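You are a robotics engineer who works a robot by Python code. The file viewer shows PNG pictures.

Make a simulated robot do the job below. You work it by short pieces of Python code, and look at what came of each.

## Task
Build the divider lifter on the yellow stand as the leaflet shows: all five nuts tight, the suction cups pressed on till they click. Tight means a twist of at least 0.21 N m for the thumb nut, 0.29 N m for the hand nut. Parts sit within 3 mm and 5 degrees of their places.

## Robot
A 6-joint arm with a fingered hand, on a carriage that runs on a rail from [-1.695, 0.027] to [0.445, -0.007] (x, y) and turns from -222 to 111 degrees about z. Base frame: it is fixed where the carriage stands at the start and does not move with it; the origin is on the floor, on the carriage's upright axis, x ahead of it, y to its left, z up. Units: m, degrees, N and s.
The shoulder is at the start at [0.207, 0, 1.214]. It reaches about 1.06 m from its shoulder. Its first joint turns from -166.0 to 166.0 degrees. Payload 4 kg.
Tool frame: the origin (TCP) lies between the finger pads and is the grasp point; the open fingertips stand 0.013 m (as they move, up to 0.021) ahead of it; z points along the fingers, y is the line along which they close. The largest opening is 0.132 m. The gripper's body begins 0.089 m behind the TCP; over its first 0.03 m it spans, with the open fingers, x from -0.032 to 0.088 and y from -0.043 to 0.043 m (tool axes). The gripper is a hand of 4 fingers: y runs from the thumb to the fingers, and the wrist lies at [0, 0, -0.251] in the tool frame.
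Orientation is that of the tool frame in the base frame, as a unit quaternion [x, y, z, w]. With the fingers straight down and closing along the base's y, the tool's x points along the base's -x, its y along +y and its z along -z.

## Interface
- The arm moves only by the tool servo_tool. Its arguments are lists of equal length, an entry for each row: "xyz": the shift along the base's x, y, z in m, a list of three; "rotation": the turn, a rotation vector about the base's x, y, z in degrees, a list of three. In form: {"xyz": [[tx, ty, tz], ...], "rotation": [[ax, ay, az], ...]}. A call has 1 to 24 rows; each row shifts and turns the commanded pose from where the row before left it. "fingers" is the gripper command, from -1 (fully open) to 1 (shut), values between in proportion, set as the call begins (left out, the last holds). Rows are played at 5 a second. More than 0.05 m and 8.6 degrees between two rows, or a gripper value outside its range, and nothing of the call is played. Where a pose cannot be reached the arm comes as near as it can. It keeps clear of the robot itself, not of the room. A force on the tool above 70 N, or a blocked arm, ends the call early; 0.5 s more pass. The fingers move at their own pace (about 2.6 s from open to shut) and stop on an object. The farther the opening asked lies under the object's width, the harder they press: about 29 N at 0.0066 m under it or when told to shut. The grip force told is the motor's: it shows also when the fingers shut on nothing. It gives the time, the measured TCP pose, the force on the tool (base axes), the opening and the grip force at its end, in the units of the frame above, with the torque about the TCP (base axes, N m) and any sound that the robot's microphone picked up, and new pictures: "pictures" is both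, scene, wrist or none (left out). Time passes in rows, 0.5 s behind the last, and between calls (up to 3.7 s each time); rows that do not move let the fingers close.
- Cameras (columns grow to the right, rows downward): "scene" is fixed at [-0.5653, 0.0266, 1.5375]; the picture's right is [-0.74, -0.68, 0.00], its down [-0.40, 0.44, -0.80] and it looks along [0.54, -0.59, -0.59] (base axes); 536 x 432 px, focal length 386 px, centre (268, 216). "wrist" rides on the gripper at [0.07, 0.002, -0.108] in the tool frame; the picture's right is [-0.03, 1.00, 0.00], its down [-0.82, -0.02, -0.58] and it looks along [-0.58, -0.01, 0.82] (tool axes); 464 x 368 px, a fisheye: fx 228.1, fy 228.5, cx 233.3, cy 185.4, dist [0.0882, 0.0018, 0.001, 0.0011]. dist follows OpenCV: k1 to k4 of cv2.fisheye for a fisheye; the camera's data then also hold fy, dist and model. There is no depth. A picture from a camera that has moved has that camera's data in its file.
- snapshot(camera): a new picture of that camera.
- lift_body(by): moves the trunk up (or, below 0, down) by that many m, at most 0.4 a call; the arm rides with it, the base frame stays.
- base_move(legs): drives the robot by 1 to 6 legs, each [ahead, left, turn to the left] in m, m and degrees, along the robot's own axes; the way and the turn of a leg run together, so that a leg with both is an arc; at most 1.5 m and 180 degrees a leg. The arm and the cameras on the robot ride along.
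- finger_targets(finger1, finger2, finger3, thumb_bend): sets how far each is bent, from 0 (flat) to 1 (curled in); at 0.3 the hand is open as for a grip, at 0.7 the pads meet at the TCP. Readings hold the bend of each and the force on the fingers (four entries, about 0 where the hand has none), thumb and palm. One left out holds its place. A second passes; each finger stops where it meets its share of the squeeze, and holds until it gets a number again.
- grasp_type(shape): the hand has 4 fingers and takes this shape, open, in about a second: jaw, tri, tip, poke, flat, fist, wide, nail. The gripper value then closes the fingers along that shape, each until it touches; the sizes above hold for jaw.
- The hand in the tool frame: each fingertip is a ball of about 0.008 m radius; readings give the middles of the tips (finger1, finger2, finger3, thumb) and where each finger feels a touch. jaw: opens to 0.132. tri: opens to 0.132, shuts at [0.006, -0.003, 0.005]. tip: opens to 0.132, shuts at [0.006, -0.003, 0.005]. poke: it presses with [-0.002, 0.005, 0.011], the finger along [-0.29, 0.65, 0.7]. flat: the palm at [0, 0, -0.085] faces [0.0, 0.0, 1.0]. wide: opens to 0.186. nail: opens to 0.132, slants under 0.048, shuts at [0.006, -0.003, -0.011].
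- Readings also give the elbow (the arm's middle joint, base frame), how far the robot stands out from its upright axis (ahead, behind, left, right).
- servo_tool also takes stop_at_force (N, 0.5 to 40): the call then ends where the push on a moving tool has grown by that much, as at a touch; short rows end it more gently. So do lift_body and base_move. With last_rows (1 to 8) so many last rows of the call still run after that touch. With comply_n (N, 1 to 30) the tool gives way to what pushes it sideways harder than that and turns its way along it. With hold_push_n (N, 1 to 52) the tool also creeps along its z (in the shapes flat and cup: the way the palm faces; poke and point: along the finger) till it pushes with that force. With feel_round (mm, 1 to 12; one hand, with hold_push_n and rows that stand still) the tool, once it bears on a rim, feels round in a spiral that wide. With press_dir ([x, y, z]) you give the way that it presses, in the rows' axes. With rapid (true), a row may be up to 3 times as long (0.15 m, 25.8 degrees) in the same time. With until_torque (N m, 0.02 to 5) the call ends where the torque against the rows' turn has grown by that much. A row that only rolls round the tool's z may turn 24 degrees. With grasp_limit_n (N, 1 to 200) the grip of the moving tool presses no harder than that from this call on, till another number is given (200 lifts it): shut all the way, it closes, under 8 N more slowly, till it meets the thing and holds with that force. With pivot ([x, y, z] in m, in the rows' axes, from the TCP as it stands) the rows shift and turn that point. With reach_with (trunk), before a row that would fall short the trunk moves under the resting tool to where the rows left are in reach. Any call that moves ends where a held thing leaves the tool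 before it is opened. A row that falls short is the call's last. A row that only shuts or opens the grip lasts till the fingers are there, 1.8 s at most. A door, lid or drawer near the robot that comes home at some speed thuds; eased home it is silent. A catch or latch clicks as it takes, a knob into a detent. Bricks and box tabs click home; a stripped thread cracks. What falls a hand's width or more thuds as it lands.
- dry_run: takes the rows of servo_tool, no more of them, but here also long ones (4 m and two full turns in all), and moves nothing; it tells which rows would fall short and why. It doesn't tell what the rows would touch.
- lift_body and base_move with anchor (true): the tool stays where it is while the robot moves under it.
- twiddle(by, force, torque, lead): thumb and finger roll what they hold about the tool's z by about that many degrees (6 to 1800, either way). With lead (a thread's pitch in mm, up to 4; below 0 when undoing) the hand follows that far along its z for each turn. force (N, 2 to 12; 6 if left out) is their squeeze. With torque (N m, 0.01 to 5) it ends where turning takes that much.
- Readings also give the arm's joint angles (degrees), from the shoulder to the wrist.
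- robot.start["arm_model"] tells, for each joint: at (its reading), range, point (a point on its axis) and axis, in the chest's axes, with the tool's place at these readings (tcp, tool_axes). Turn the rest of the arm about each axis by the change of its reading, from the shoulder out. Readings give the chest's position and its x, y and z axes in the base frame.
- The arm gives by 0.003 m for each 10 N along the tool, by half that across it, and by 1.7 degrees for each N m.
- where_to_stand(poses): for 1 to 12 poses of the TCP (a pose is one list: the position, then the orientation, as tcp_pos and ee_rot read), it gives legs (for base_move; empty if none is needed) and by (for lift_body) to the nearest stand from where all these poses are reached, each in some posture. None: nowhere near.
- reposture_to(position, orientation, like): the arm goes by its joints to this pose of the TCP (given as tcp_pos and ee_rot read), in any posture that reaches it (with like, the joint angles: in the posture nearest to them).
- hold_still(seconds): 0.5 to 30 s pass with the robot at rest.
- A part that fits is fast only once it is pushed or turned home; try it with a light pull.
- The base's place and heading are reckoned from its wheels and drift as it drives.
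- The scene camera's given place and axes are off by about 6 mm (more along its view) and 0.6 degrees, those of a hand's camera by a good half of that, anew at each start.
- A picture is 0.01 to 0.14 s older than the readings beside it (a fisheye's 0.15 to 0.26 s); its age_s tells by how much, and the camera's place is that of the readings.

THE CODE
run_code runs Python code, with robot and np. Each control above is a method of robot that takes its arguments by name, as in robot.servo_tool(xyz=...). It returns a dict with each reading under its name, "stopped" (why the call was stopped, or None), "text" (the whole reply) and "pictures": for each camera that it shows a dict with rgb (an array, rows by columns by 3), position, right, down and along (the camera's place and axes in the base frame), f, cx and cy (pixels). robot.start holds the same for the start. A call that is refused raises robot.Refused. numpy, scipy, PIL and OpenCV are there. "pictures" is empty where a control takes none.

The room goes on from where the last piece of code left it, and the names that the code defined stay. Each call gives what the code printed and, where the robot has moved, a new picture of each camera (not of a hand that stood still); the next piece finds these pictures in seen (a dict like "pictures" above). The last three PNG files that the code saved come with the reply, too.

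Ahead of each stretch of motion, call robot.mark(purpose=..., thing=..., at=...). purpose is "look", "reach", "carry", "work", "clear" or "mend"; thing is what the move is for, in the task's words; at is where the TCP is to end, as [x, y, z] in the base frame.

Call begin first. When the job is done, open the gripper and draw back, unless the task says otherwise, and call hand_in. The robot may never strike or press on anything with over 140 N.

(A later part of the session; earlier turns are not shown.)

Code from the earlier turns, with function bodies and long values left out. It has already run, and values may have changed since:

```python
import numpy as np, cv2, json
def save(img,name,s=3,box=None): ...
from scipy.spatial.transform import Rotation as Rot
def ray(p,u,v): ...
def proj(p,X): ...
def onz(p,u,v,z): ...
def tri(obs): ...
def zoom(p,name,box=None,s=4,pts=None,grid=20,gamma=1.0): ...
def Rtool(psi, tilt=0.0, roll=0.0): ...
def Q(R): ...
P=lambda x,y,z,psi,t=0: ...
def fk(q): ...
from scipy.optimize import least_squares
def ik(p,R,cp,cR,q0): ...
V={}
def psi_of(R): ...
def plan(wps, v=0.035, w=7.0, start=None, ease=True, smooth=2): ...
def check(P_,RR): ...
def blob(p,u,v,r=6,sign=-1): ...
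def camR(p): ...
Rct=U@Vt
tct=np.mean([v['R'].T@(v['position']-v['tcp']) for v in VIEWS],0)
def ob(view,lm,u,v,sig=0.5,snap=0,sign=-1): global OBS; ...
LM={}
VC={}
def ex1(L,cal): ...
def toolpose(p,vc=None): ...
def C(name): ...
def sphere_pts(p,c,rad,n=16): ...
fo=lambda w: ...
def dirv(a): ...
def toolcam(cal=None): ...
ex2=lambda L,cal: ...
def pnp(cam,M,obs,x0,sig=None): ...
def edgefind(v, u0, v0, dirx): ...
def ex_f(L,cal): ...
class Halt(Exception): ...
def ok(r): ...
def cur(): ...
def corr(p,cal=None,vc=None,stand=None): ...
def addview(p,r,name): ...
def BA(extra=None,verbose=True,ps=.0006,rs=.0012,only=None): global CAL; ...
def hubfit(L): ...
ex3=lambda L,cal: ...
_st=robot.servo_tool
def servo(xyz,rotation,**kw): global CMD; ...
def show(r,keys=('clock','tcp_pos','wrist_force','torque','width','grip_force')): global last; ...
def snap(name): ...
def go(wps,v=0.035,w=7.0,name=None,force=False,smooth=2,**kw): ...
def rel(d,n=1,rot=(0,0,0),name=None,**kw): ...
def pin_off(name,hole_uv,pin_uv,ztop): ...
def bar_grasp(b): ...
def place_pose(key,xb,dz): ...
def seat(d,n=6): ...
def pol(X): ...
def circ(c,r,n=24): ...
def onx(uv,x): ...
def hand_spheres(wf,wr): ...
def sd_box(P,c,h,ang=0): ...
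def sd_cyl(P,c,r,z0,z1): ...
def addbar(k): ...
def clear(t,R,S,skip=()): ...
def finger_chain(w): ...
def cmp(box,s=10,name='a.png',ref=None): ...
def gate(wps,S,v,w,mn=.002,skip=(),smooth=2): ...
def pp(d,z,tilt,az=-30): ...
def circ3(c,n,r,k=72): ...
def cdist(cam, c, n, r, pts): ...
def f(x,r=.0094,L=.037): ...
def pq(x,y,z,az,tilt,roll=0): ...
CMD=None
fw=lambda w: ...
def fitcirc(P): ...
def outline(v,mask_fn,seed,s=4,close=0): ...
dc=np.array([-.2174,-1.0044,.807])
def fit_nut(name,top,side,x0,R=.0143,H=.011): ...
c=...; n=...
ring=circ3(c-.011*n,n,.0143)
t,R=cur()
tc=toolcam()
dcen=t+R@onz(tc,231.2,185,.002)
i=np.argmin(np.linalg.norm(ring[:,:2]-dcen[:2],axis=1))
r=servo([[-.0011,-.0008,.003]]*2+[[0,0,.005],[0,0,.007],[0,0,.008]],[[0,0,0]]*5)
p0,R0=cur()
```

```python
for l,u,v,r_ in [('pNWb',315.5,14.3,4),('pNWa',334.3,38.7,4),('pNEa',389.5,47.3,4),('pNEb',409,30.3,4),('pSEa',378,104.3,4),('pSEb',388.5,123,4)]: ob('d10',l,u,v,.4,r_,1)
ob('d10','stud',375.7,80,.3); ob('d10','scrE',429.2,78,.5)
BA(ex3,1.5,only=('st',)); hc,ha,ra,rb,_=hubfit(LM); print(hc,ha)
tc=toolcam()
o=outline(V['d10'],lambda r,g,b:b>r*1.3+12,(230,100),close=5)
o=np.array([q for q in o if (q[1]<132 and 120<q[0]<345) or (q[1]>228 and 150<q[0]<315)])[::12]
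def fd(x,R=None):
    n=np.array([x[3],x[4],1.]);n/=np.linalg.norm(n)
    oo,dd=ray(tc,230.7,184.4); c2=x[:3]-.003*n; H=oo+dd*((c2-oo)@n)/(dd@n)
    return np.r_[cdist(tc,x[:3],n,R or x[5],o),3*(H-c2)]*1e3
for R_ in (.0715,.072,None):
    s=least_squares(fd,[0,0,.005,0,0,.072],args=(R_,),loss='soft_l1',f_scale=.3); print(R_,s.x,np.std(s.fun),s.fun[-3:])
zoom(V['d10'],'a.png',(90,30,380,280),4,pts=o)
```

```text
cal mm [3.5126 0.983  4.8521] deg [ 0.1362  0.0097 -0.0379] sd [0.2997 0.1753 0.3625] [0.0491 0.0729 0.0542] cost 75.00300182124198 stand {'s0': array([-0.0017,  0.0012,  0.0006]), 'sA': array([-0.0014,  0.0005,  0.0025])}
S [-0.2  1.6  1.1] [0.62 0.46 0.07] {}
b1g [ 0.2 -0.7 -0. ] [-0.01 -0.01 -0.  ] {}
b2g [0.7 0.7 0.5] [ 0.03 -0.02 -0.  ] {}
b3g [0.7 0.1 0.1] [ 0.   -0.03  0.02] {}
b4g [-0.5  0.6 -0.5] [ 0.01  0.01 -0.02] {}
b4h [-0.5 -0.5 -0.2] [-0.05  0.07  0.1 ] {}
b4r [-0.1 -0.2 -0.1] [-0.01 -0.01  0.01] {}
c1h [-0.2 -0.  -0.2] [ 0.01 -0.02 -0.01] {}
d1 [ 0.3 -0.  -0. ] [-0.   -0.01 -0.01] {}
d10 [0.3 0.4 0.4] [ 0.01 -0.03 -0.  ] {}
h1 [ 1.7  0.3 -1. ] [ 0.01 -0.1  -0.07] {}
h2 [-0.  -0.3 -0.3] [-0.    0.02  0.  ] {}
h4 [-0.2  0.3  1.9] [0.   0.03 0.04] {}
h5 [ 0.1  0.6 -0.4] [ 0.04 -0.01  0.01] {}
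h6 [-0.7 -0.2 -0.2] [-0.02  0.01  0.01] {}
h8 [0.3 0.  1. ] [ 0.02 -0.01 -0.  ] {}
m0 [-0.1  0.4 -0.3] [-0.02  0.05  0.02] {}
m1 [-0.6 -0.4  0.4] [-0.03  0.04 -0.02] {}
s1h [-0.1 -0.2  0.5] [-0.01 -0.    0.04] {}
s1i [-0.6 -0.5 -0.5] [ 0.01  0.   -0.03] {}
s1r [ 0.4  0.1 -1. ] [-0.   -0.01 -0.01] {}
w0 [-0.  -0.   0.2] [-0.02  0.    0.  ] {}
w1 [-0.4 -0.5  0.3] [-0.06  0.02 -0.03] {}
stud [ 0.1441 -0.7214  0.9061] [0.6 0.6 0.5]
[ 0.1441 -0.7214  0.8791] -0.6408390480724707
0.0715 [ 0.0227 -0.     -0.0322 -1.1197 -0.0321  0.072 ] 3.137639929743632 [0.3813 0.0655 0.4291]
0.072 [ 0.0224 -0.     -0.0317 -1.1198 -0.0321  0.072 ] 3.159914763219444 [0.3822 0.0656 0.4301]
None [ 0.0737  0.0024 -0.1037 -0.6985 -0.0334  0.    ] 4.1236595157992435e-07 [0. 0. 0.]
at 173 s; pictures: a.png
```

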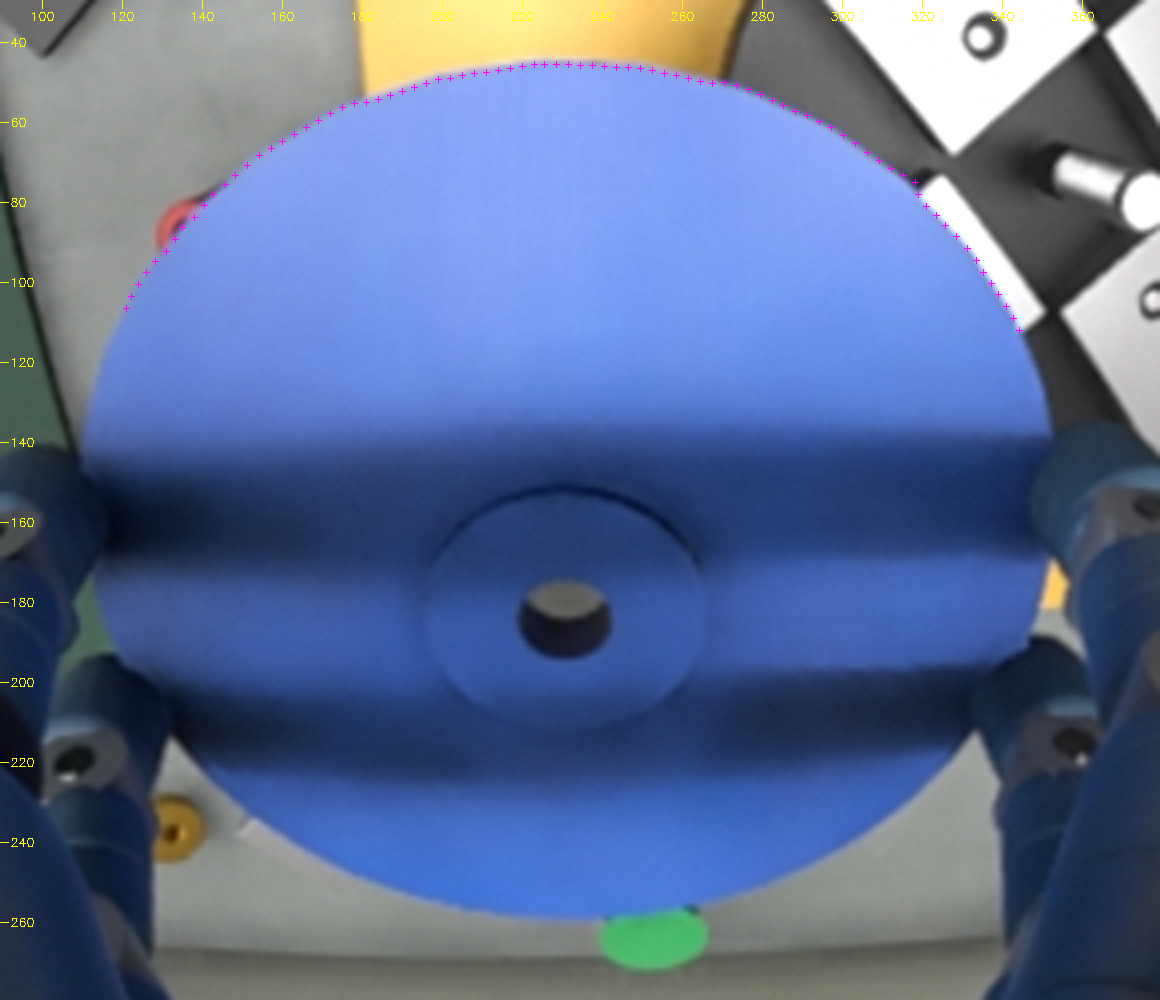

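```python
from scipy.ndimage import map_coordinates
def edges(v,pts,cen,feat,w=5,sign=-1):
    F=feat(*[v['rgb'][...,i].astype(float) for i in range(3)]); out=[]
    for q in pts:
        d=(q-cen)/np.linalg.norm(q-cen); s=np.arange(-w,w+.01,.25); S_=q+np.outer(s,d)
        pr=map_coordinates(F,[S_[:,1],S_[:,0]],order=3); g=sign*np.gradient(pr); i=g.argmax()
        lo,hi=max(i-6,0),min(i+7,len(g)); ww=np.maximum(g[lo:hi]-.3*g[i],0); out.append(q+d*(s[lo:hi]@ww)/ww.sum())
    return np.array(out)
blue=lambda r,g,b:b-r
pr=proj(tc,circ([0,-.001,.005],.072,60)); pr=np.array([q for q in pr if q[1]<132 or (q[1]>226 and not 235<q[0]<270)])
o=edges(V['d10'],pr,np.array([231,160.]),blue)
for R_ in (.0715,.072):
    s=least_squares(fd,[0,0,.005,0,0,.072],args=(R_,),loss='soft_l1',f_scale=.3); print(R_,s.x,np.std(s.fun),s.fun[-3:])
# same fit on the view where the plate lay on the table
p=C('d1'); o1=edges(V['d1'],np.array([q for q in proj(p,circ(dc,.072,60)) if not(q[0]>270 and q[1]<108)]),np.array([230,145.]),blue)
for z in (.806,.807,.808): print(z,fitcirc([onz(p,*uv,z) for uv in o1]),onz(p,229.8,162.3,z+.003))
```

```text
0.0715 [ 0.0005 -0.0011  0.0039 -0.0135  0.0061  0.072 ] 0.13646882859224854 [ 0.1449 -0.1041  0.0026]
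0.072 [ 0.     -0.0011  0.0047 -0.0132  0.0061  0.072 ] 0.13622863235910634 [ 0.1387 -0.1062  0.0025]
0.806 (array([-0.2181, -1.0052]), np.float64(0.07237399131539546), np.float64(0.00013304400430207383)) [-0.218  -1.0045  0.809 ]
0.807 (array([-0.2177, -1.0048]), np.float64(0.07186731611846069), np.float64(0.00013211259101594792)) [-0.2176 -1.0041  0.81  ]
0.808 (array([-0.2174, -1.0043]), np.float64(0.07136064092152807), np.float64(0.0001311811777298334)) [-0.2172 -1.0037  0.811 ]
at 173 s; pictures: none, as the robot has not moved
```

```python
nd=np.array([-.0132,.0061,1]);nd/=np.linalg.norm(nd); hb=np.array([.0001,-.0011,.0046])+.007*nd
def align(R,n):
    # turn R the least so that tool vector n points straight down
    a=R@n; ax=np.cross(a,[0,0,-1.]); s=np.linalg.norm(ax)
    return Rot.from_rotvec(ax/max(s,1e-9)*np.arcsin(s)).as_matrix()@R
Rd=align(Rtool(89.4),nd); t=LM['stud']+[0,0,.004]-Rd@hb
ok(go([(np.r_[t[:2],.958],Rd),(t,None)],v=.018,name='d11'))
p=C('d11')
zoom(V['d11'],'b.png',(205,160,255,210),20,grid=5,gamma=.6,pts=proj(p,circ(LM['stud'],.0055,16)))
t_,R_=cur(); print('hole-stud',(t_+R_@hb-LM['stud'])*1e3)
```

```text
175.9 [0.1446, -0.7217, 0.9229] [0.1, 0.1, -3.5] [0.01, -0.04, 0.0] 0.1277 22.3 psi 89.43 z [-0.011  0.014] q [-17.6, 18.7, 0.0, 120.4, -0.4, 41.8, -70.5] m-cmd [-0.4  1.3 -2.8]
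   | touch: [[0.0159, 0.0683, 0.0048], [-0.0179, 0.067, 0.0044], [-0.0157, -0.0701, 0.0039], [0.0179, -0.0686, 0.0047]]
   err mm [-0.6 -0.1  1.2]
hole-stud [-0.6835 -0.1122  5.2112]
at 176 s; pictures: scene, wrist, b.png
```

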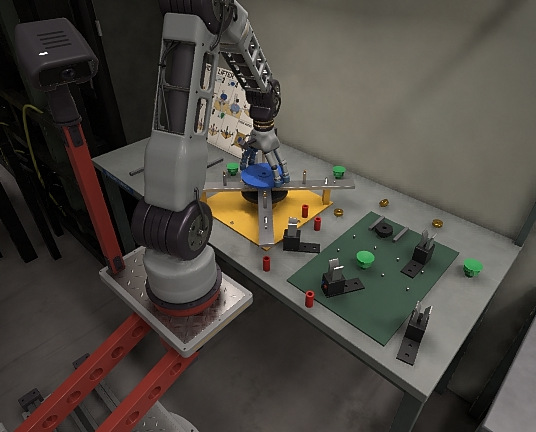

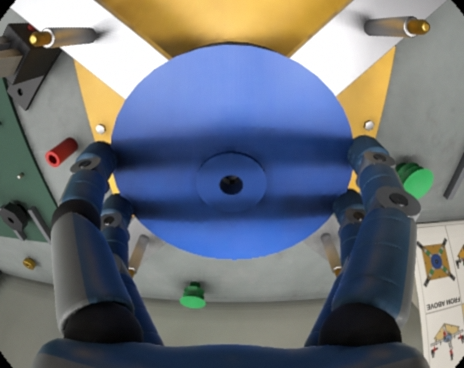

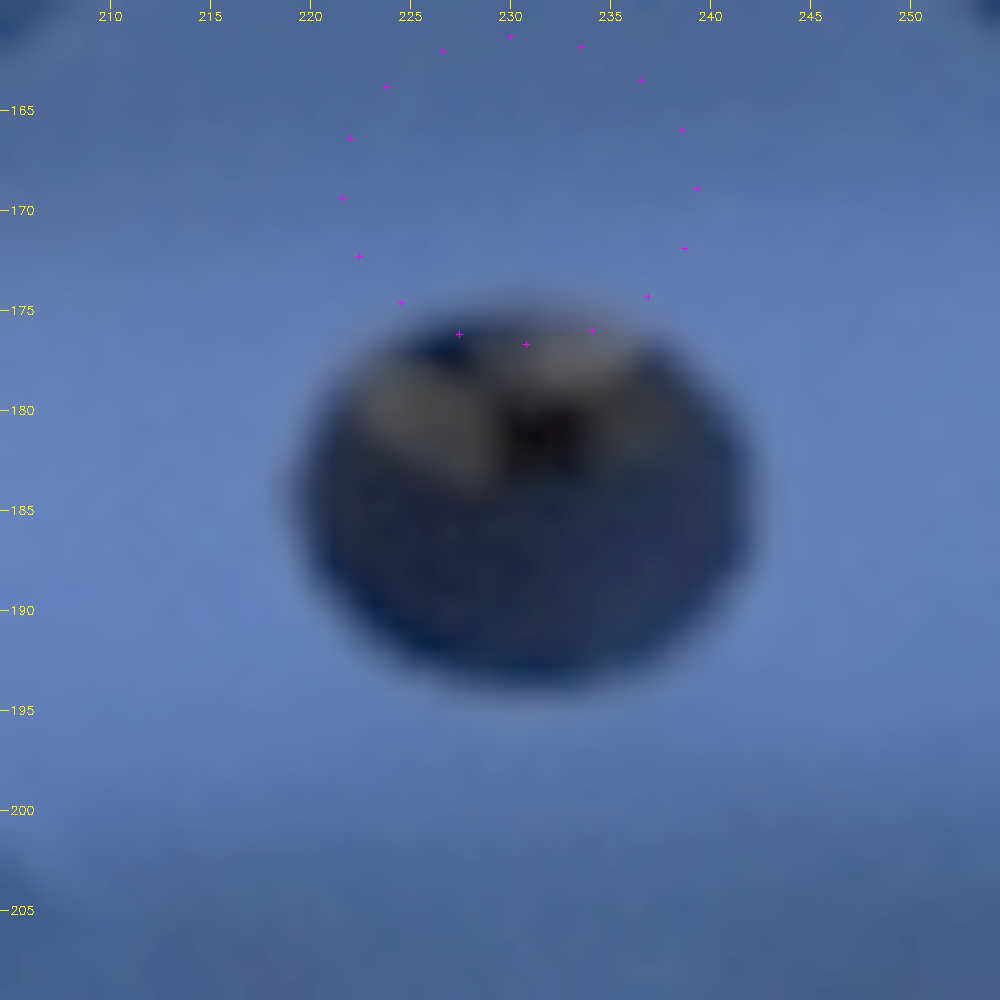

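```python
zoom(V['d11'],'a.png',(88,117,114,141),20,grid=5,pts=proj(p,LM['scrW']))
zoom(V['d11'],'b.png',(356,113,382,137),20,grid=5,pts=proj(p,LM['scrE']))
```

```text
at 176 s; pictures: a.png, b.png
```

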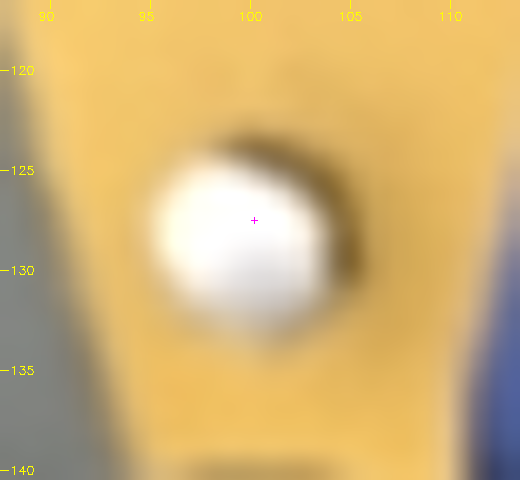

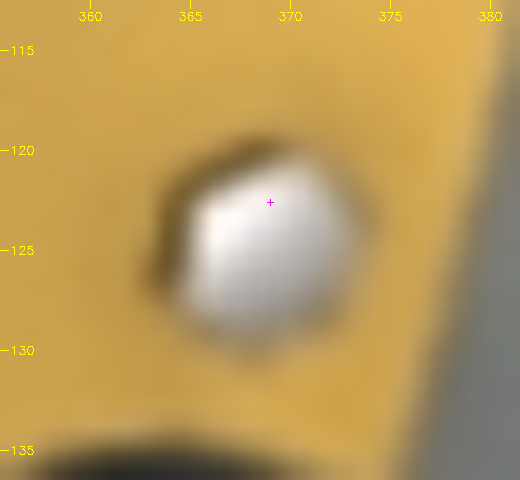

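```python
ok(rel([.0009,-.0018,-.0033],2,name='d12'))
p=C('d12'); t_,R_=cur(); print('hole-stud',(t_+R_@hb-LM['stud'])*1e3)
zoom(V['d12'],'c.png',(205,160,255,210),16,grid=5,gamma=.5,pts=proj(p,circ(LM['stud'],.0055,16)))
zoom(V['d12'],'a.png',(86,117,112,141),14,grid=5,pts=proj(p,LM['scrW']))
zoom(V['d12'],'b.png',(356,113,382,137),14,grid=5,pts=proj(p,LM['scrE']))
```

```text
176.8 [0.1463, -0.7252, 0.9206] [-0.2, 0.2, -3.8] [0.02, 0.01, 0.0] 0.1277 21.6 psi 89.43 z [-0.011  0.014] q [-17.6, 19.3, 0.0, 120.1, -0.4, 41.6, -70.5] m-cmd [ 0.4 -0.4 -1.8]
   | touch: [[0.0163, 0.0679, 0.004], [-0.0186, 0.0664, 0.0035], [-0.0157, -0.07, 0.0044], [0.0179, -0.0682, 0.0044]]
hole-stud [ 1.0165 -3.6122  2.9112]
at 177 s; pictures: scene, wrist, c.png, a.png, b.png
```

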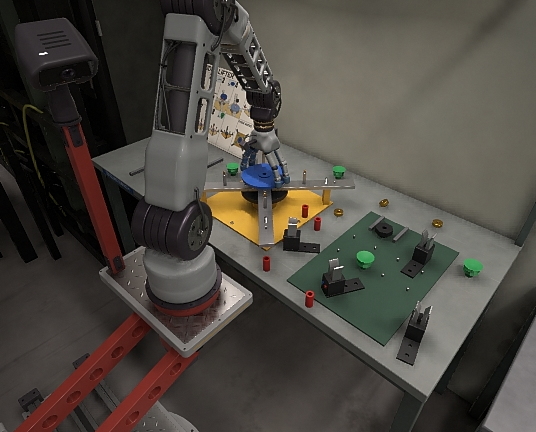

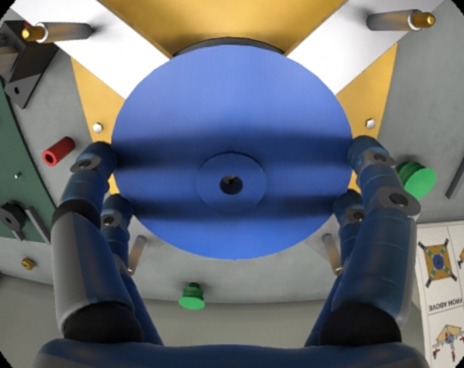

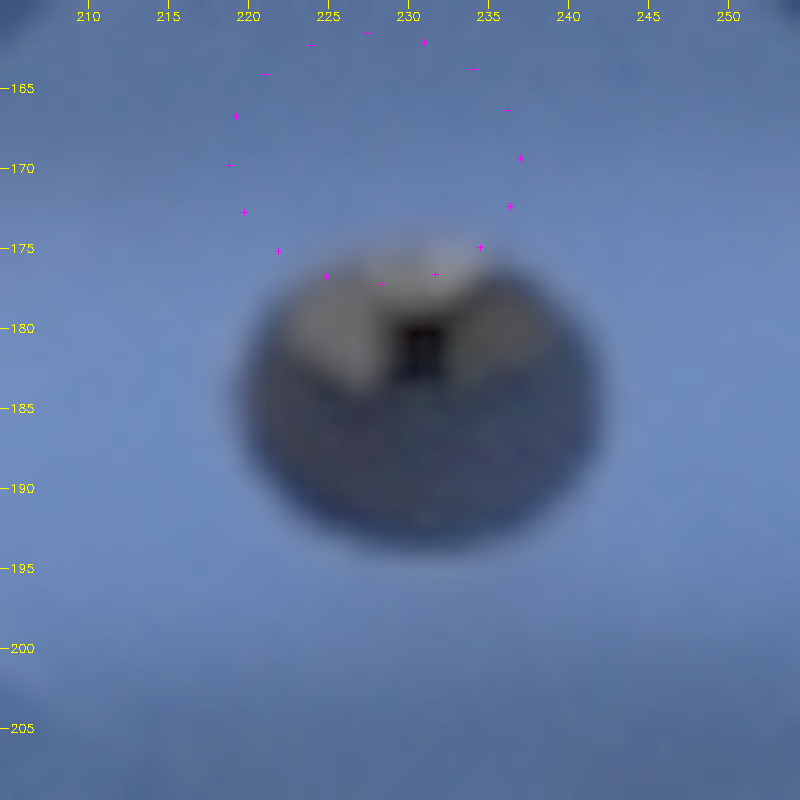

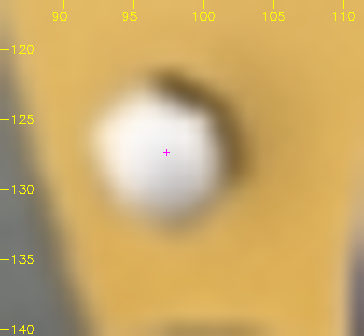

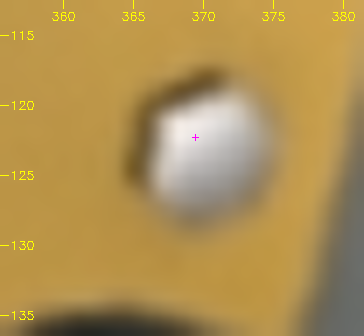

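```python
ob('d12','scrW',96.9,127.4,.5); ob('d12','scrE',370.2,123.4,.5)
BA(ex3,None); hc,ha,ra,rb,_=hubfit(LM)
def truepose(name):
    p=corr(V[name],np.zeros(6),VC.get(name)); R=camR(p)@Rct.T; return p['position']-R@tct,R
t_,R_=truepose('d12'); e=t_+R_@hb-LM['stud']; print(e*1e3,VC['d12'][:3]*1e3)
d=-e*[1,1,0]*.75
r=servo([[d[0],d[1],-.0005]]+[[0,0,-.0015]]*5,[[0,0,0]]*6,stop_at_force=4); show(r); snap('d13')
zoom(V['d13'],'c.png',(205,160,255,210),16,grid=5,gamma=.5)
```

```text
cal mm [3.4965 0.9865 4.8376] deg [ 0.1386  0.0101 -0.0395] sd [0.2967 0.1746 0.3617] [0.0486 0.072  0.0528] cost 76.62688062738118 stand {'s0': array([-0.001 ,  0.0012, -0.0002]), 'sA': array([-0.0008,  0.0004,  0.0017])}
[ 1.7031 -2.0207  2.043 ] [-0.0489  0.0603 -0.5201]
178.5 [0.1454, -0.7233, 0.9123] [-0.5, -0.2, -3.5] [0.0, -0.01, 0.0] 0.1279 22.3 psi 89.43 z [-0.011  0.014] q [-17.6, 19.9, 0.0, 120.7, -0.4, 40.4, -70.6] m-cmd [ 0.8 -0.  -2.1]
   | touch: [[0.0166, 0.0678, 0.0038], [-0.0175, 0.0677, 0.0046], [-0.0163, -0.0696, 0.0046], [0.0184, -0.069, 0.0054]]
at 179 s; pictures: scene, wrist, c.png
```

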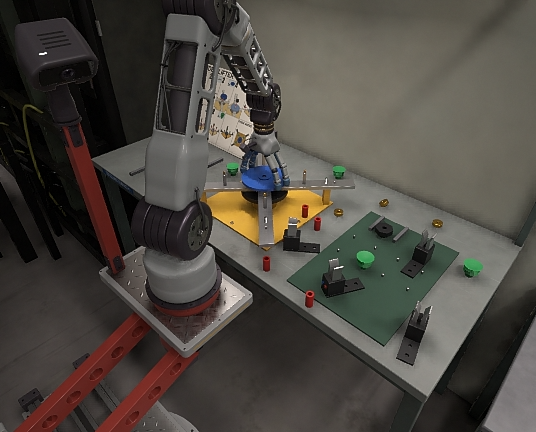

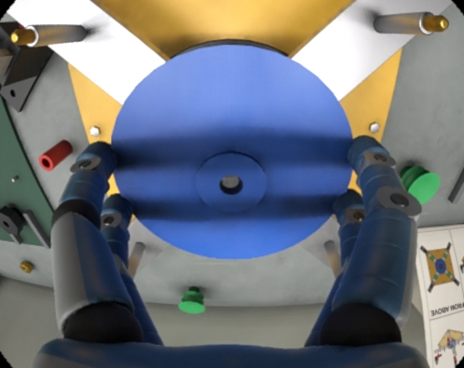

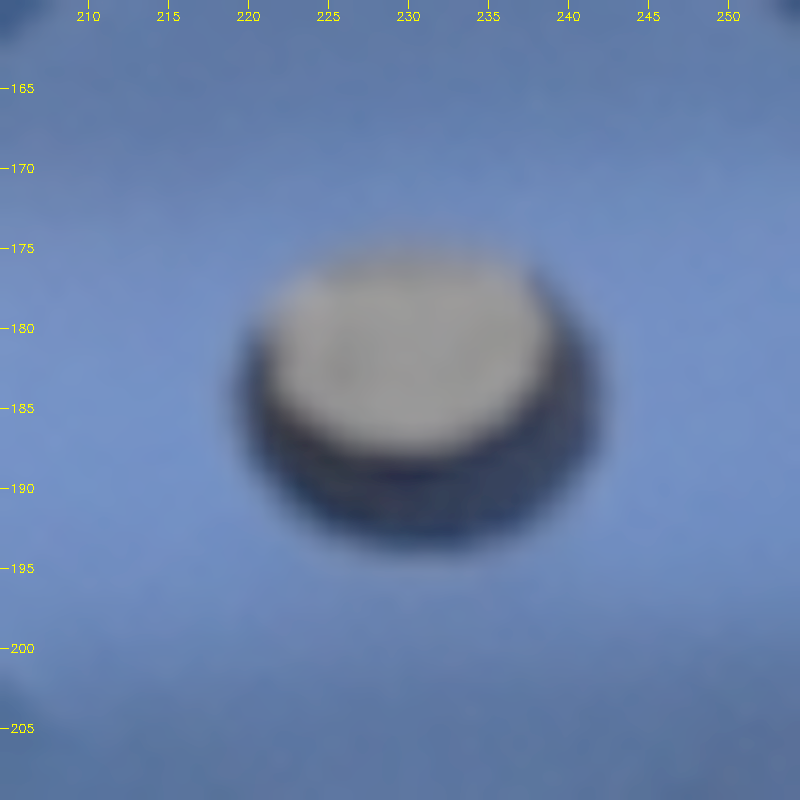

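```python
r=servo([[0,0,-.004]]*4+[[0,0,-.002]]*5,[[0,0,0]]*9,stop_at_force=6); show(r); snap('d14')
zoom(V['d14'],'c.png',(180,140,280,240),8,grid=5,gamma=.6)
```

```text
180.7 [0.1453, -0.7243, 0.8934] [-0.7, 0.3, -1.6] [-0.06, -0.06, 0.0] 0.1279 22.3 psi 89.43 z [-0.008  0.011] q [-17.6, 21.7, 0.0, 121.5, -0.4, 37.5, -70.6] m-cmd [0. 0. 0.]
   | touch: [[0.0157, 0.0679, 0.004], [-0.0181, 0.0664, 0.0045], [-0.0159, -0.0703, 0.004], [0.0181, -0.0693, 0.0055]]
   | stopped in row 8: the force on the tool changed by as much as was asked; the commanded pose now lies on the row's line, as far along as the tool got
at 181 s; pictures: scene, wrist, c.png
```

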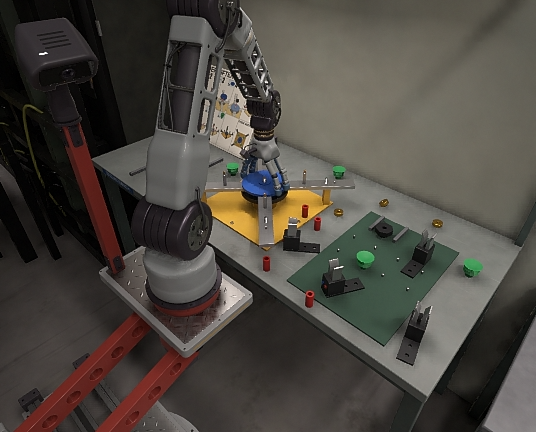

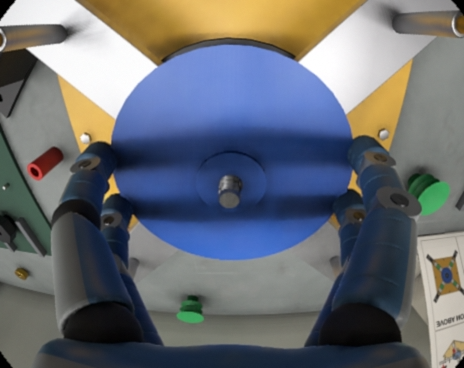

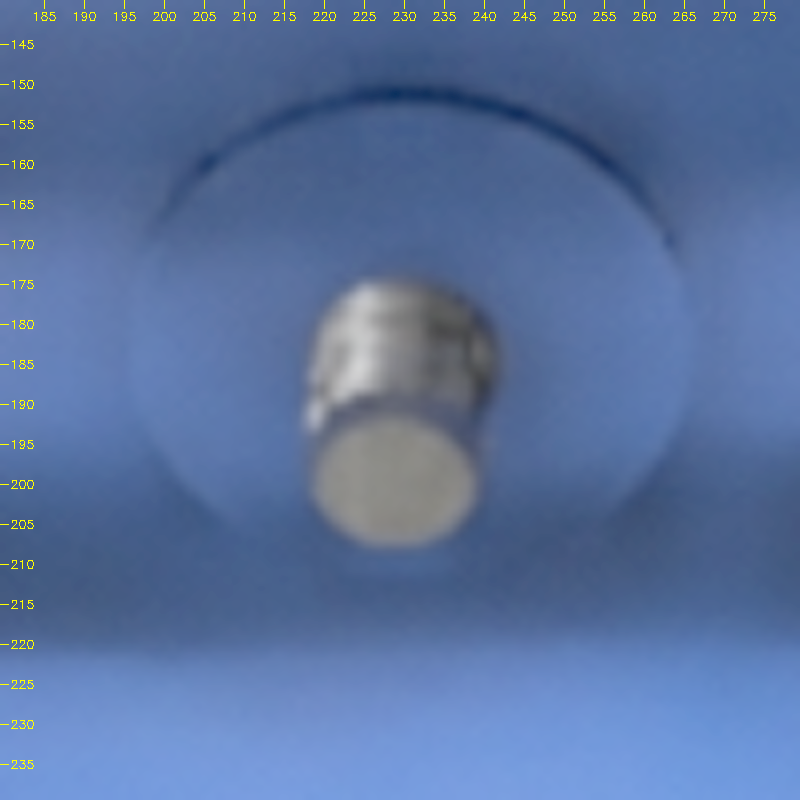

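```python
robot.mark(purpose='clear',thing='blue plate',at=[0.12,-0.735,0.975])
ok(rel([0,0,0],1,fingers=fw(.156))); print(last['fingertips'])
p0,R0=cur()
ok(go([(p0+[0,0,.06],R0),([.11,-.735,.975],Rtool(90))],v=.03,name='d15'))
hn=LM['hnut'].copy()
robot.mark(purpose='reach',thing='hand nut',at=[hn[0],hn[1],.83])
show(robot.grasp_type(shape='tip'))
ok(go([([-.12,-.82,.965],Rtool(90)),(hn+[0,0,.085],None),(hn+[0,0,.04],None)],v=.033,name='n1',fingers=fo(.07)))
zoom(V['n1'],'a.png',(150,90,320,210),6,grid=10,gamma=.55,pts=proj(C('n1'),hn))
zoom(V['d14'],'b.png',(0,200,50,270),12,grid=10,gamma=.5)
```

```text
182.8 [0.1441, -0.7239, 0.8943] [0.2, 1.1, 0.4] [0.02, -0.02, 0.04] 0.156 0.1 psi 89.51 z [-0.011  0.014] q [-17.5, 21.8, 0.0, 121.4, -0.5, 37.7, -70.7] m-cmd [-1.2  0.4  0.9]
   | mean force: [-0.31, 0.58, -0.19]
[[0.0181, 0.0855, -0.0025], [-0.0174, 0.0862, -0.0021], [-0.0176, -0.0862, -0.0028], [0.0188, -0.0869, -0.0029]]
184.3 [0.112, -0.7318, 0.9766] [-0.2, 0.8, -0.4] [-0.05, 0.0, 0.01] 0.156 0.1 psi 90.00 z [0.003 0.   ] q [-12.9, 13.6, 0.0, 117.7, 0.2, 48.7, -76.3] m-cmd [0.8 3.6 2.5]
   err mm [2.  3.2 1.6]
185.2 [0.112, -0.7314, 0.9762] [-0.7, 0.0, 0.5] [0.02, 0.02, 0.01] 0.1319 0.1 psi 89.84 z [0.001 0.001] q [-13.0, 13.6, 0.0, 117.8, 0.1, 48.6, -76.1] m-cmd [0.8 4.  2.1]
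188.5 [-0.2237, -0.8487, 0.8709] [0.3, 0.4, 0.5] [-0.01, 0.04, 0.02] 0.0703 0.1 psi 90.00 z [-0.001 -0.004] q [23.4, 38.3, 0.0, 95.0, 0.0, 46.4, -112.5] m-cmd [-2.  -1.9  0. ]
   err mm [-2.8 -5.9 -2.1]
at 188 s; pictures: scene, wrist, a.png, b.png
```

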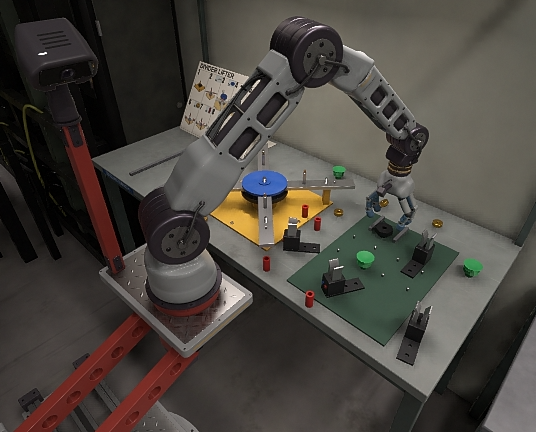

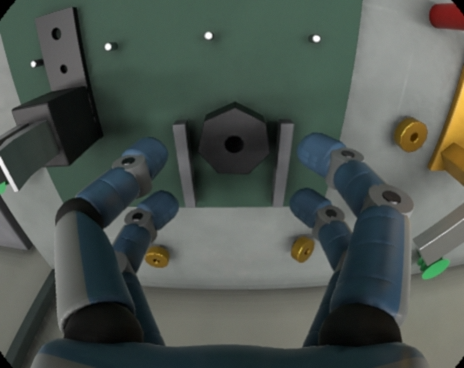

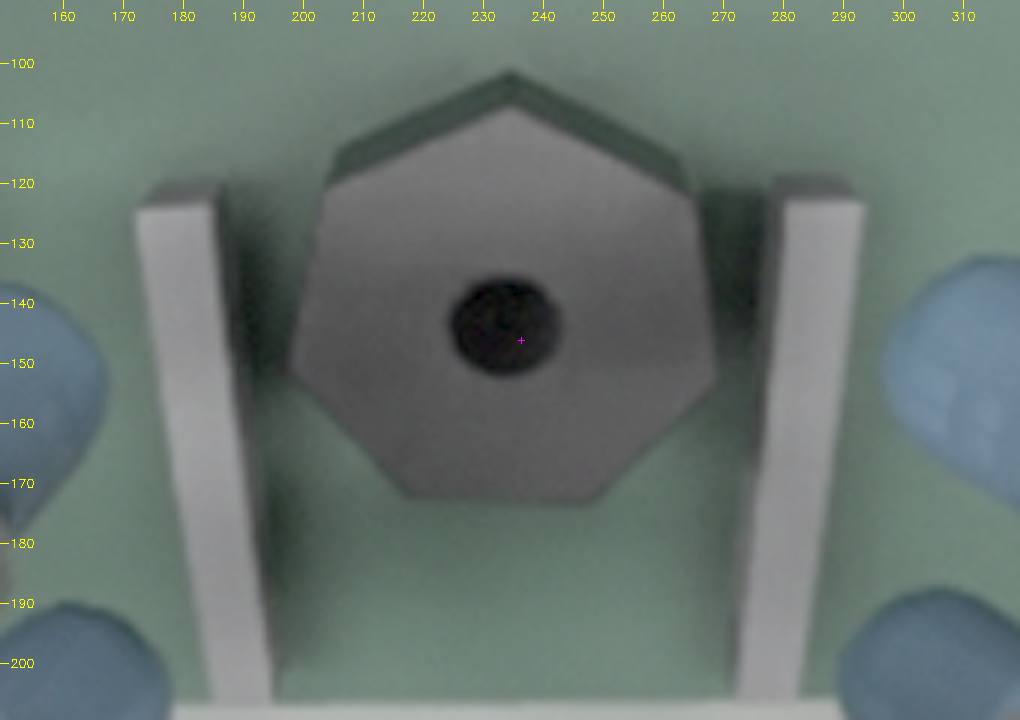

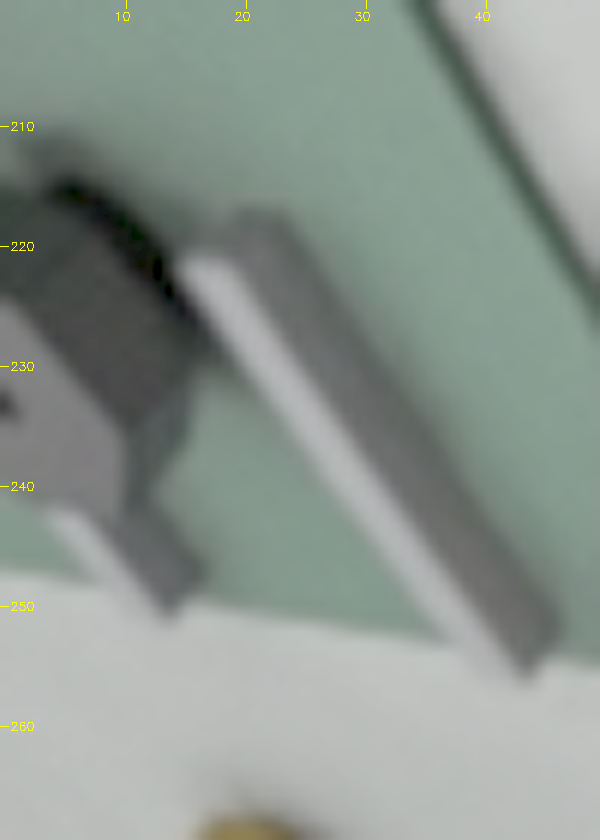

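```python
ob('n1','hnut',233.5,143.7,.4); ob('n1','nut4',156.3,259.5,.7); ob('n1','nut2',415,135,.6); ob('n1','mp1',316.3,38.3,.6) if False else None
BA(ex3,None,only=('hn',)); hn=LM['hnut']; p=C('n1')
vs=[(234.5,107),(265.3,122.7),(269,152.7),(248,173.5),(217.5,172.2),(197.5,151),(203.5,121)]
print(fitcirc([onz(p,*uv,hn[2]) for uv in vs]))
v0=onz(p,234.5,107,hn[2]); print([(h,proj(p,v0-[0,0,h])) for h in(.012,.014,.016,.018)],'target 101')
print('hole',np.linalg.norm(onz(p,224.3,143.7,hn[2])-onz(p,242.8,143.7,hn[2])))
CMDR=None
def servo(xyz,rotation,**kw):
    global CMD,CMDR
    if CMD is None: CMD=np.array(last['tcp_pos'])
    if CMDR is None: CMDR=Rot.from_quat(last['ee_rot'])
    off=CMD-np.array(last['tcp_pos']); offR=CMDR*Rot.from_quat(last['ee_rot']).inv()
    r=_st(xyz=xyz,rotation=rotation,**kw); m=np.array(r['tcp_pos']); mR=Rot.from_quat(r['ee_rot'])
    if r['stopped'] or any(k in kw for k in('hold_push_n','comply_n','pivot')):
        CMD=m+off*[.7,.7,0]; CMDR=offR*mR
    else:
        CMD=CMD+np.sum(xyz,0)
        for a in rotation: CMDR=Rot.from_rotvec(np.radians(a))*CMDR
        if np.linalg.norm(np.sum(np.abs(xyz),0))>.04 and np.linalg.norm(r['wrist_force'])<6:
            CMD=CMD+.3*(m-CMD); CMDR=Rot.from_rotvec(.3*(mR*CMDR.inv()).as_rotvec())*CMDR
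    return r
def startpose(wps):
    p,R=cur()
    if CMD is None or CMDR is None: return p,R
    L=sum(np.linalg.norm(np.array(b[0])-np.array(a[0])) for a,b in zip([(p,)]+wps[:-1],wps))
    k=1. if L>.09 else .5
    return p+k*(CMD-p),(Rot.from_rotvec(k*(CMDR*Rot.from_matrix(R).inv()).as_rotvec())*Rot.from_matrix(R)).as_matrix()
def go(wps,v=0.035,w=7.0,name=None,force=False,smooth=2,**kw):
    xyz,rot,P_,RR=plan(wps,v,w,smooth=smooth,start=startpose(list(wps)))
    bad,q=check(P_,RR)
    if bad and not force:
        print('NOT PLAYED',bad[0],bad[-1]); raise Halt('unreachable')
    n=len(xyz); k=int(np.ceil(n/24)); idx=np.array_split(np.arange(n),k)
    for j,i in enumerate(idx):
        r=servo(xyz[i].tolist(),rot[i].tolist(),**kw)
        if r['stopped']: break
    show(r); print('   err mm',np.round((np.array(r['tcp_pos'])-P_[-1])*1000,1))
    if name: snap(name)
    return r
```

```text
cal mm [3.3613 0.9878 4.7854] deg [ 0.1311  0.0244 -0.0184] sd [0.2904 0.1742 0.3641] [0.0481 0.0716 0.0519] cost 79.51173422276807 stand {'s0': array([-0.0007,  0.0013, -0.0006]), 'sA': array([-0.0005,  0.0005,  0.0013])}
hnut [-0.2222 -0.8423  0.832 ] [0.6 0.9 1.7]
(array([-0.2221, -0.8425]), np.float64(0.02593070466787141), np.float64(0.0001434059165470349))
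[(0.012, array([234.4911, 102.129 ])), (0.014, array([234.4897, 101.3832])), (0.016, array([234.4883, 100.6545])), (0.018, array([234.487 ,  99.9425]))] target 101
hole 0.012686384834338094
at 188 s; pictures: none, as the robot has not moved
```

```python
g=np.r_[hn[:2]-VC['n1'][:2],.8295]
ok(go([(g+[0,0,.02],Rtool(90)),(g,None)],v=.012,name='n2',fingers=fo(.058)))
p=C('n2'); zoom(V['n2'],'a.png',(150,110,320,240),6,grid=10,gamma=.55,pts=proj(p,hn))
```

```text
190.1 [-0.2223, -0.8387, 0.8316] [0.1, 1.4, 6.9] [-0.11, -0.18, 0.05] 0.0584 0.0 psi 90.00 z [ 0.003 -0.008] q [23.8, 40.7, 0.0, 98.1, 0.4, 40.9, -113.2] m-cmd [-1.6  1.1  2.1]
   | touch: [-, [-0.0159, 0.0378, 0.0142], [-0.0157, -0.0371, 0.0135], -]
   err mm [0.4 3.  2.1]
at 190 s; pictures: scene, wrist, a.png
```

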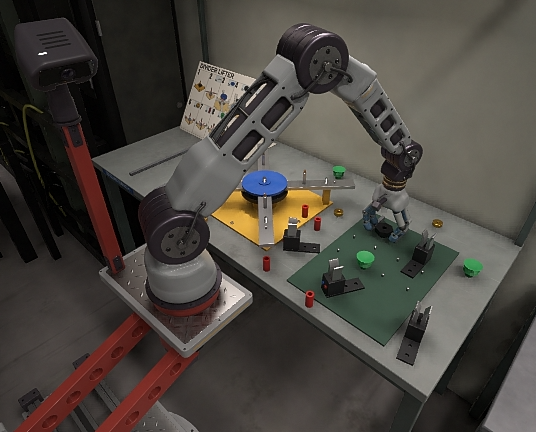

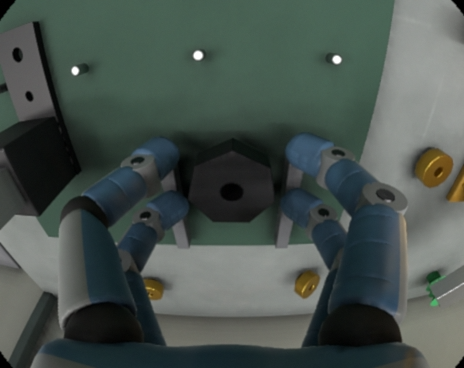

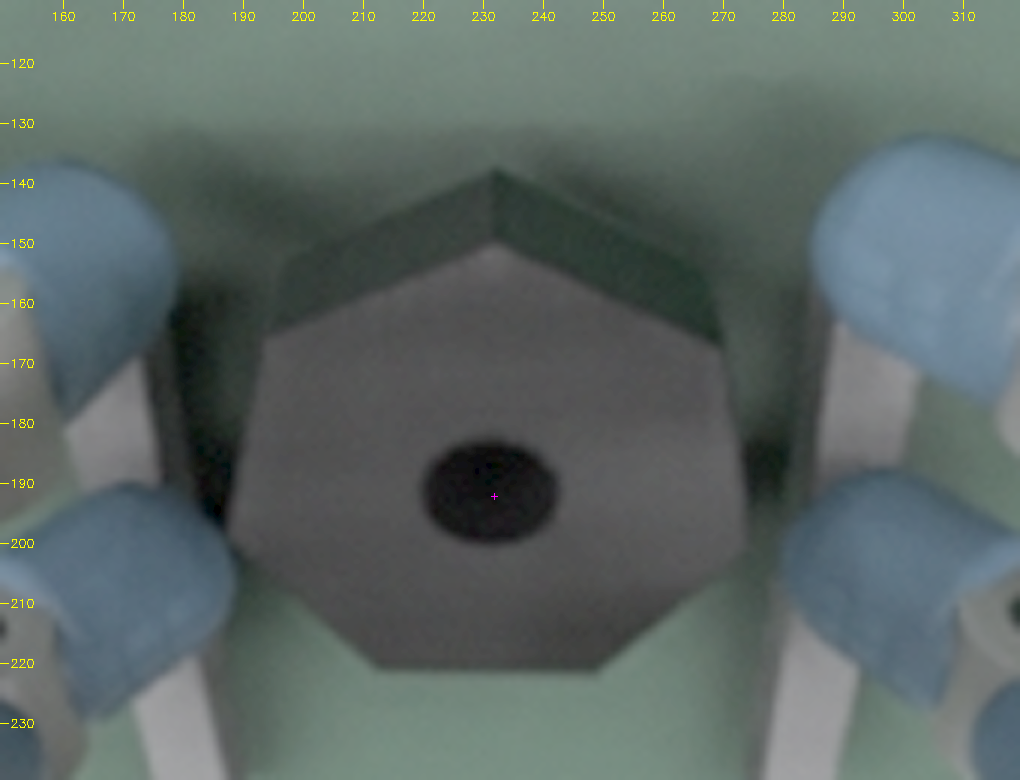

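```python
r=servo([[0,-.001,.002],[0,-.0018,0],[0,0,0]],[[0,0,0]]*3,fingers=fo(.043)); show(r); ok(r)
r=servo([[0,0,-.001]]+[[0,0,0]]*4,[[0,0,0]]*5,fingers=1,grasp_limit_n=15); show(r); ok(r); print(last['finger forces'],last['fingertips']); snap('n3')
zoom(V['n3'],'a.png',(150,110,320,240),6,grid=10,gamma=.55)
```

```text
191.2 [-0.2222, -0.8408, 0.8311] [0.5, 0.1, 0.3] [-0.02, 0.01, 0.0] 0.0381 0.0 psi 90.00 z [-0.001 -0.001] q [23.6, 41.0, 0.0, 97.6, 0.0, 41.2, -112.6] m-cmd [-1.5  1.8 -0.4]
   | touch: [[0.015, 0.0184, 0.0046], [-0.0158, 0.0199, 0.0049], [-0.0152, -0.0186, 0.0053], [0.0161, -0.0202, 0.0052]]
192.3 [-0.2219, -0.8417, 0.8302] [0.4, 0.9, 0.1] [-0.02, 0.01, 0.02] 0.0353 11.0 psi 90.00 z [-0.001 -0.001] q [23.6, 41.0, 0.0, 97.6, 0.0, 41.2, -112.6] m-cmd [-1.2  0.9 -0.3]
   | mean force: [-0.12, -0.05, 0.03]
   | touch: [[0.016, 0.019, 0.005], [-0.0151, 0.0198, 0.0045], [-0.0166, -0.0189, 0.0037], [0.0168, -0.0188, 0.0044]]
[7.8, 7.1, 5.7, 0.0, 9.3, 0.0] [[0.018, 0.0237, 0.0055], [-0.0183, 0.0246, 0.0041], [-0.018, -0.0249, 0.0039], [0.0193, -0.025, 0.0055]]
at 192 s; pictures: scene, wrist, a.png
```

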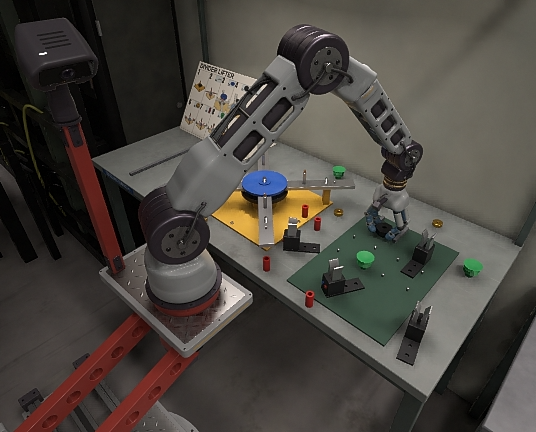

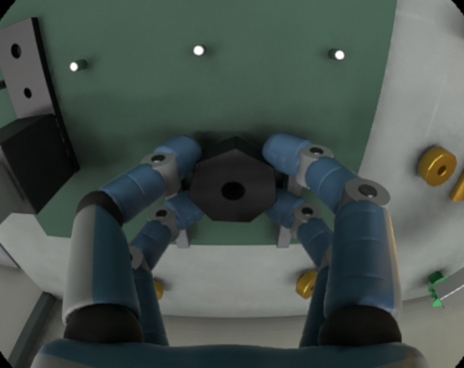

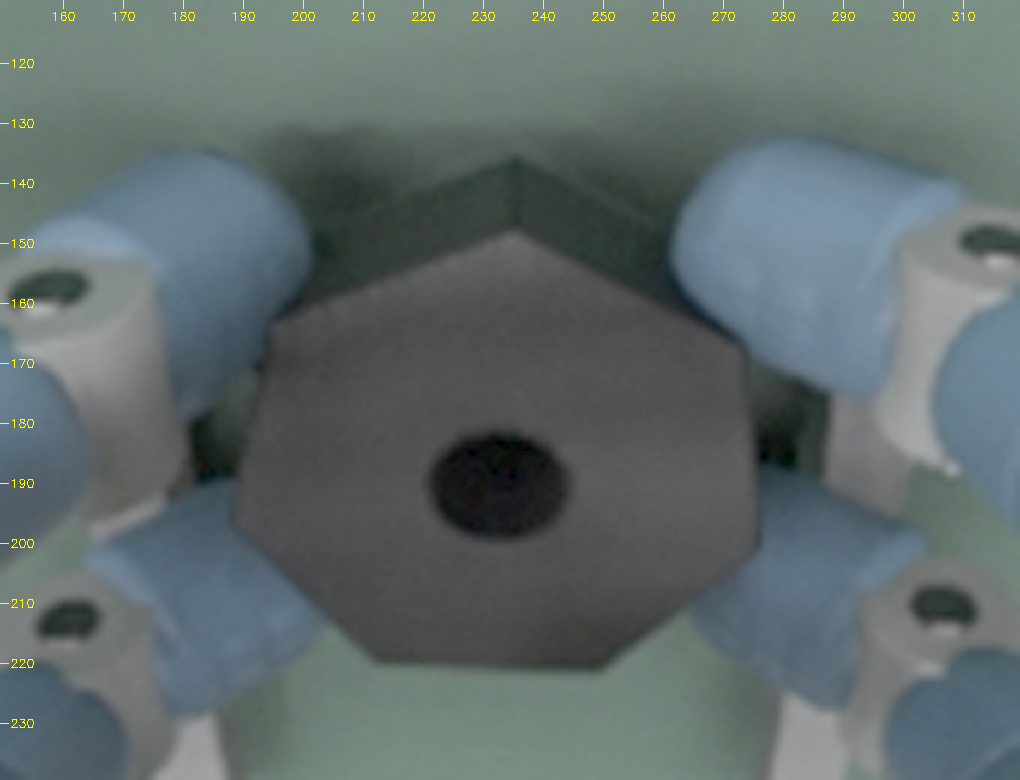

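```python
robot.mark(purpose='carry',thing='hand nut',at=[0.144,-0.7215,0.93])
ok(rel([0,0,.015],2)); print(last['finger forces'])
p0,R0=cur(); S_=LM['stud']
ok(go([(p0+[.005,0,.07],R0),([-.10,-.80,.98],Rtool(90)),([.10,-.735,.995],None),([S_[0],S_[1]-.006,.99],None)],v=.03,name='n4')); print(last['finger forces'])
zoom(V['n4'],'a.png',(150,60,320,240),6,grid=10,gamma=.55,pts=proj(C('n4'),S_))
```

```text
193.1 [-0.2228, -0.842, 0.8454] [0.1, 1.1, -0.2] [0.02, 0.0, 0.0] 0.0353 10.2 psi 90.00 z [-0.001 -0.001] q [23.6, 39.7, 0.0, 97.2, 0.0, 42.9, -112.7] m-cmd [-2.1  0.6 -0.1]
   | touch: [[0.016, 0.0187, 0.0057], [-0.0166, 0.0203, 0.0033], [-0.016, -0.0181, 0.0042], [0.0172, -0.0185, 0.0051]]
[8.0, 7.1, 5.7, 0.0, 9.3, 0.0]
197.1 [0.1438, -0.7245, 0.9876] [0.9, 0.0, 0.3] [-0.01, 0.01, -0.02] 0.0349 10.5 psi 89.84 z [ 0.001 -0.001] q [-17.3, 12.8, 0.0, 116.7, 0.0, 50.4, -71.8] m-cmd [-0.3  2.1 -1.7]
   | touch: [[0.0158, 0.019, 0.005], [-0.017, 0.0198, 0.0039], [-0.016, -0.0191, 0.0039], [0.0166, -0.0191, 0.0053]]
   err mm [-0.4  3.1 -2.4]
[9.4, 8.4, 7.4, 0.1, 10.3, 0.0]
at 197 s; pictures: scene, wrist, a.png
```

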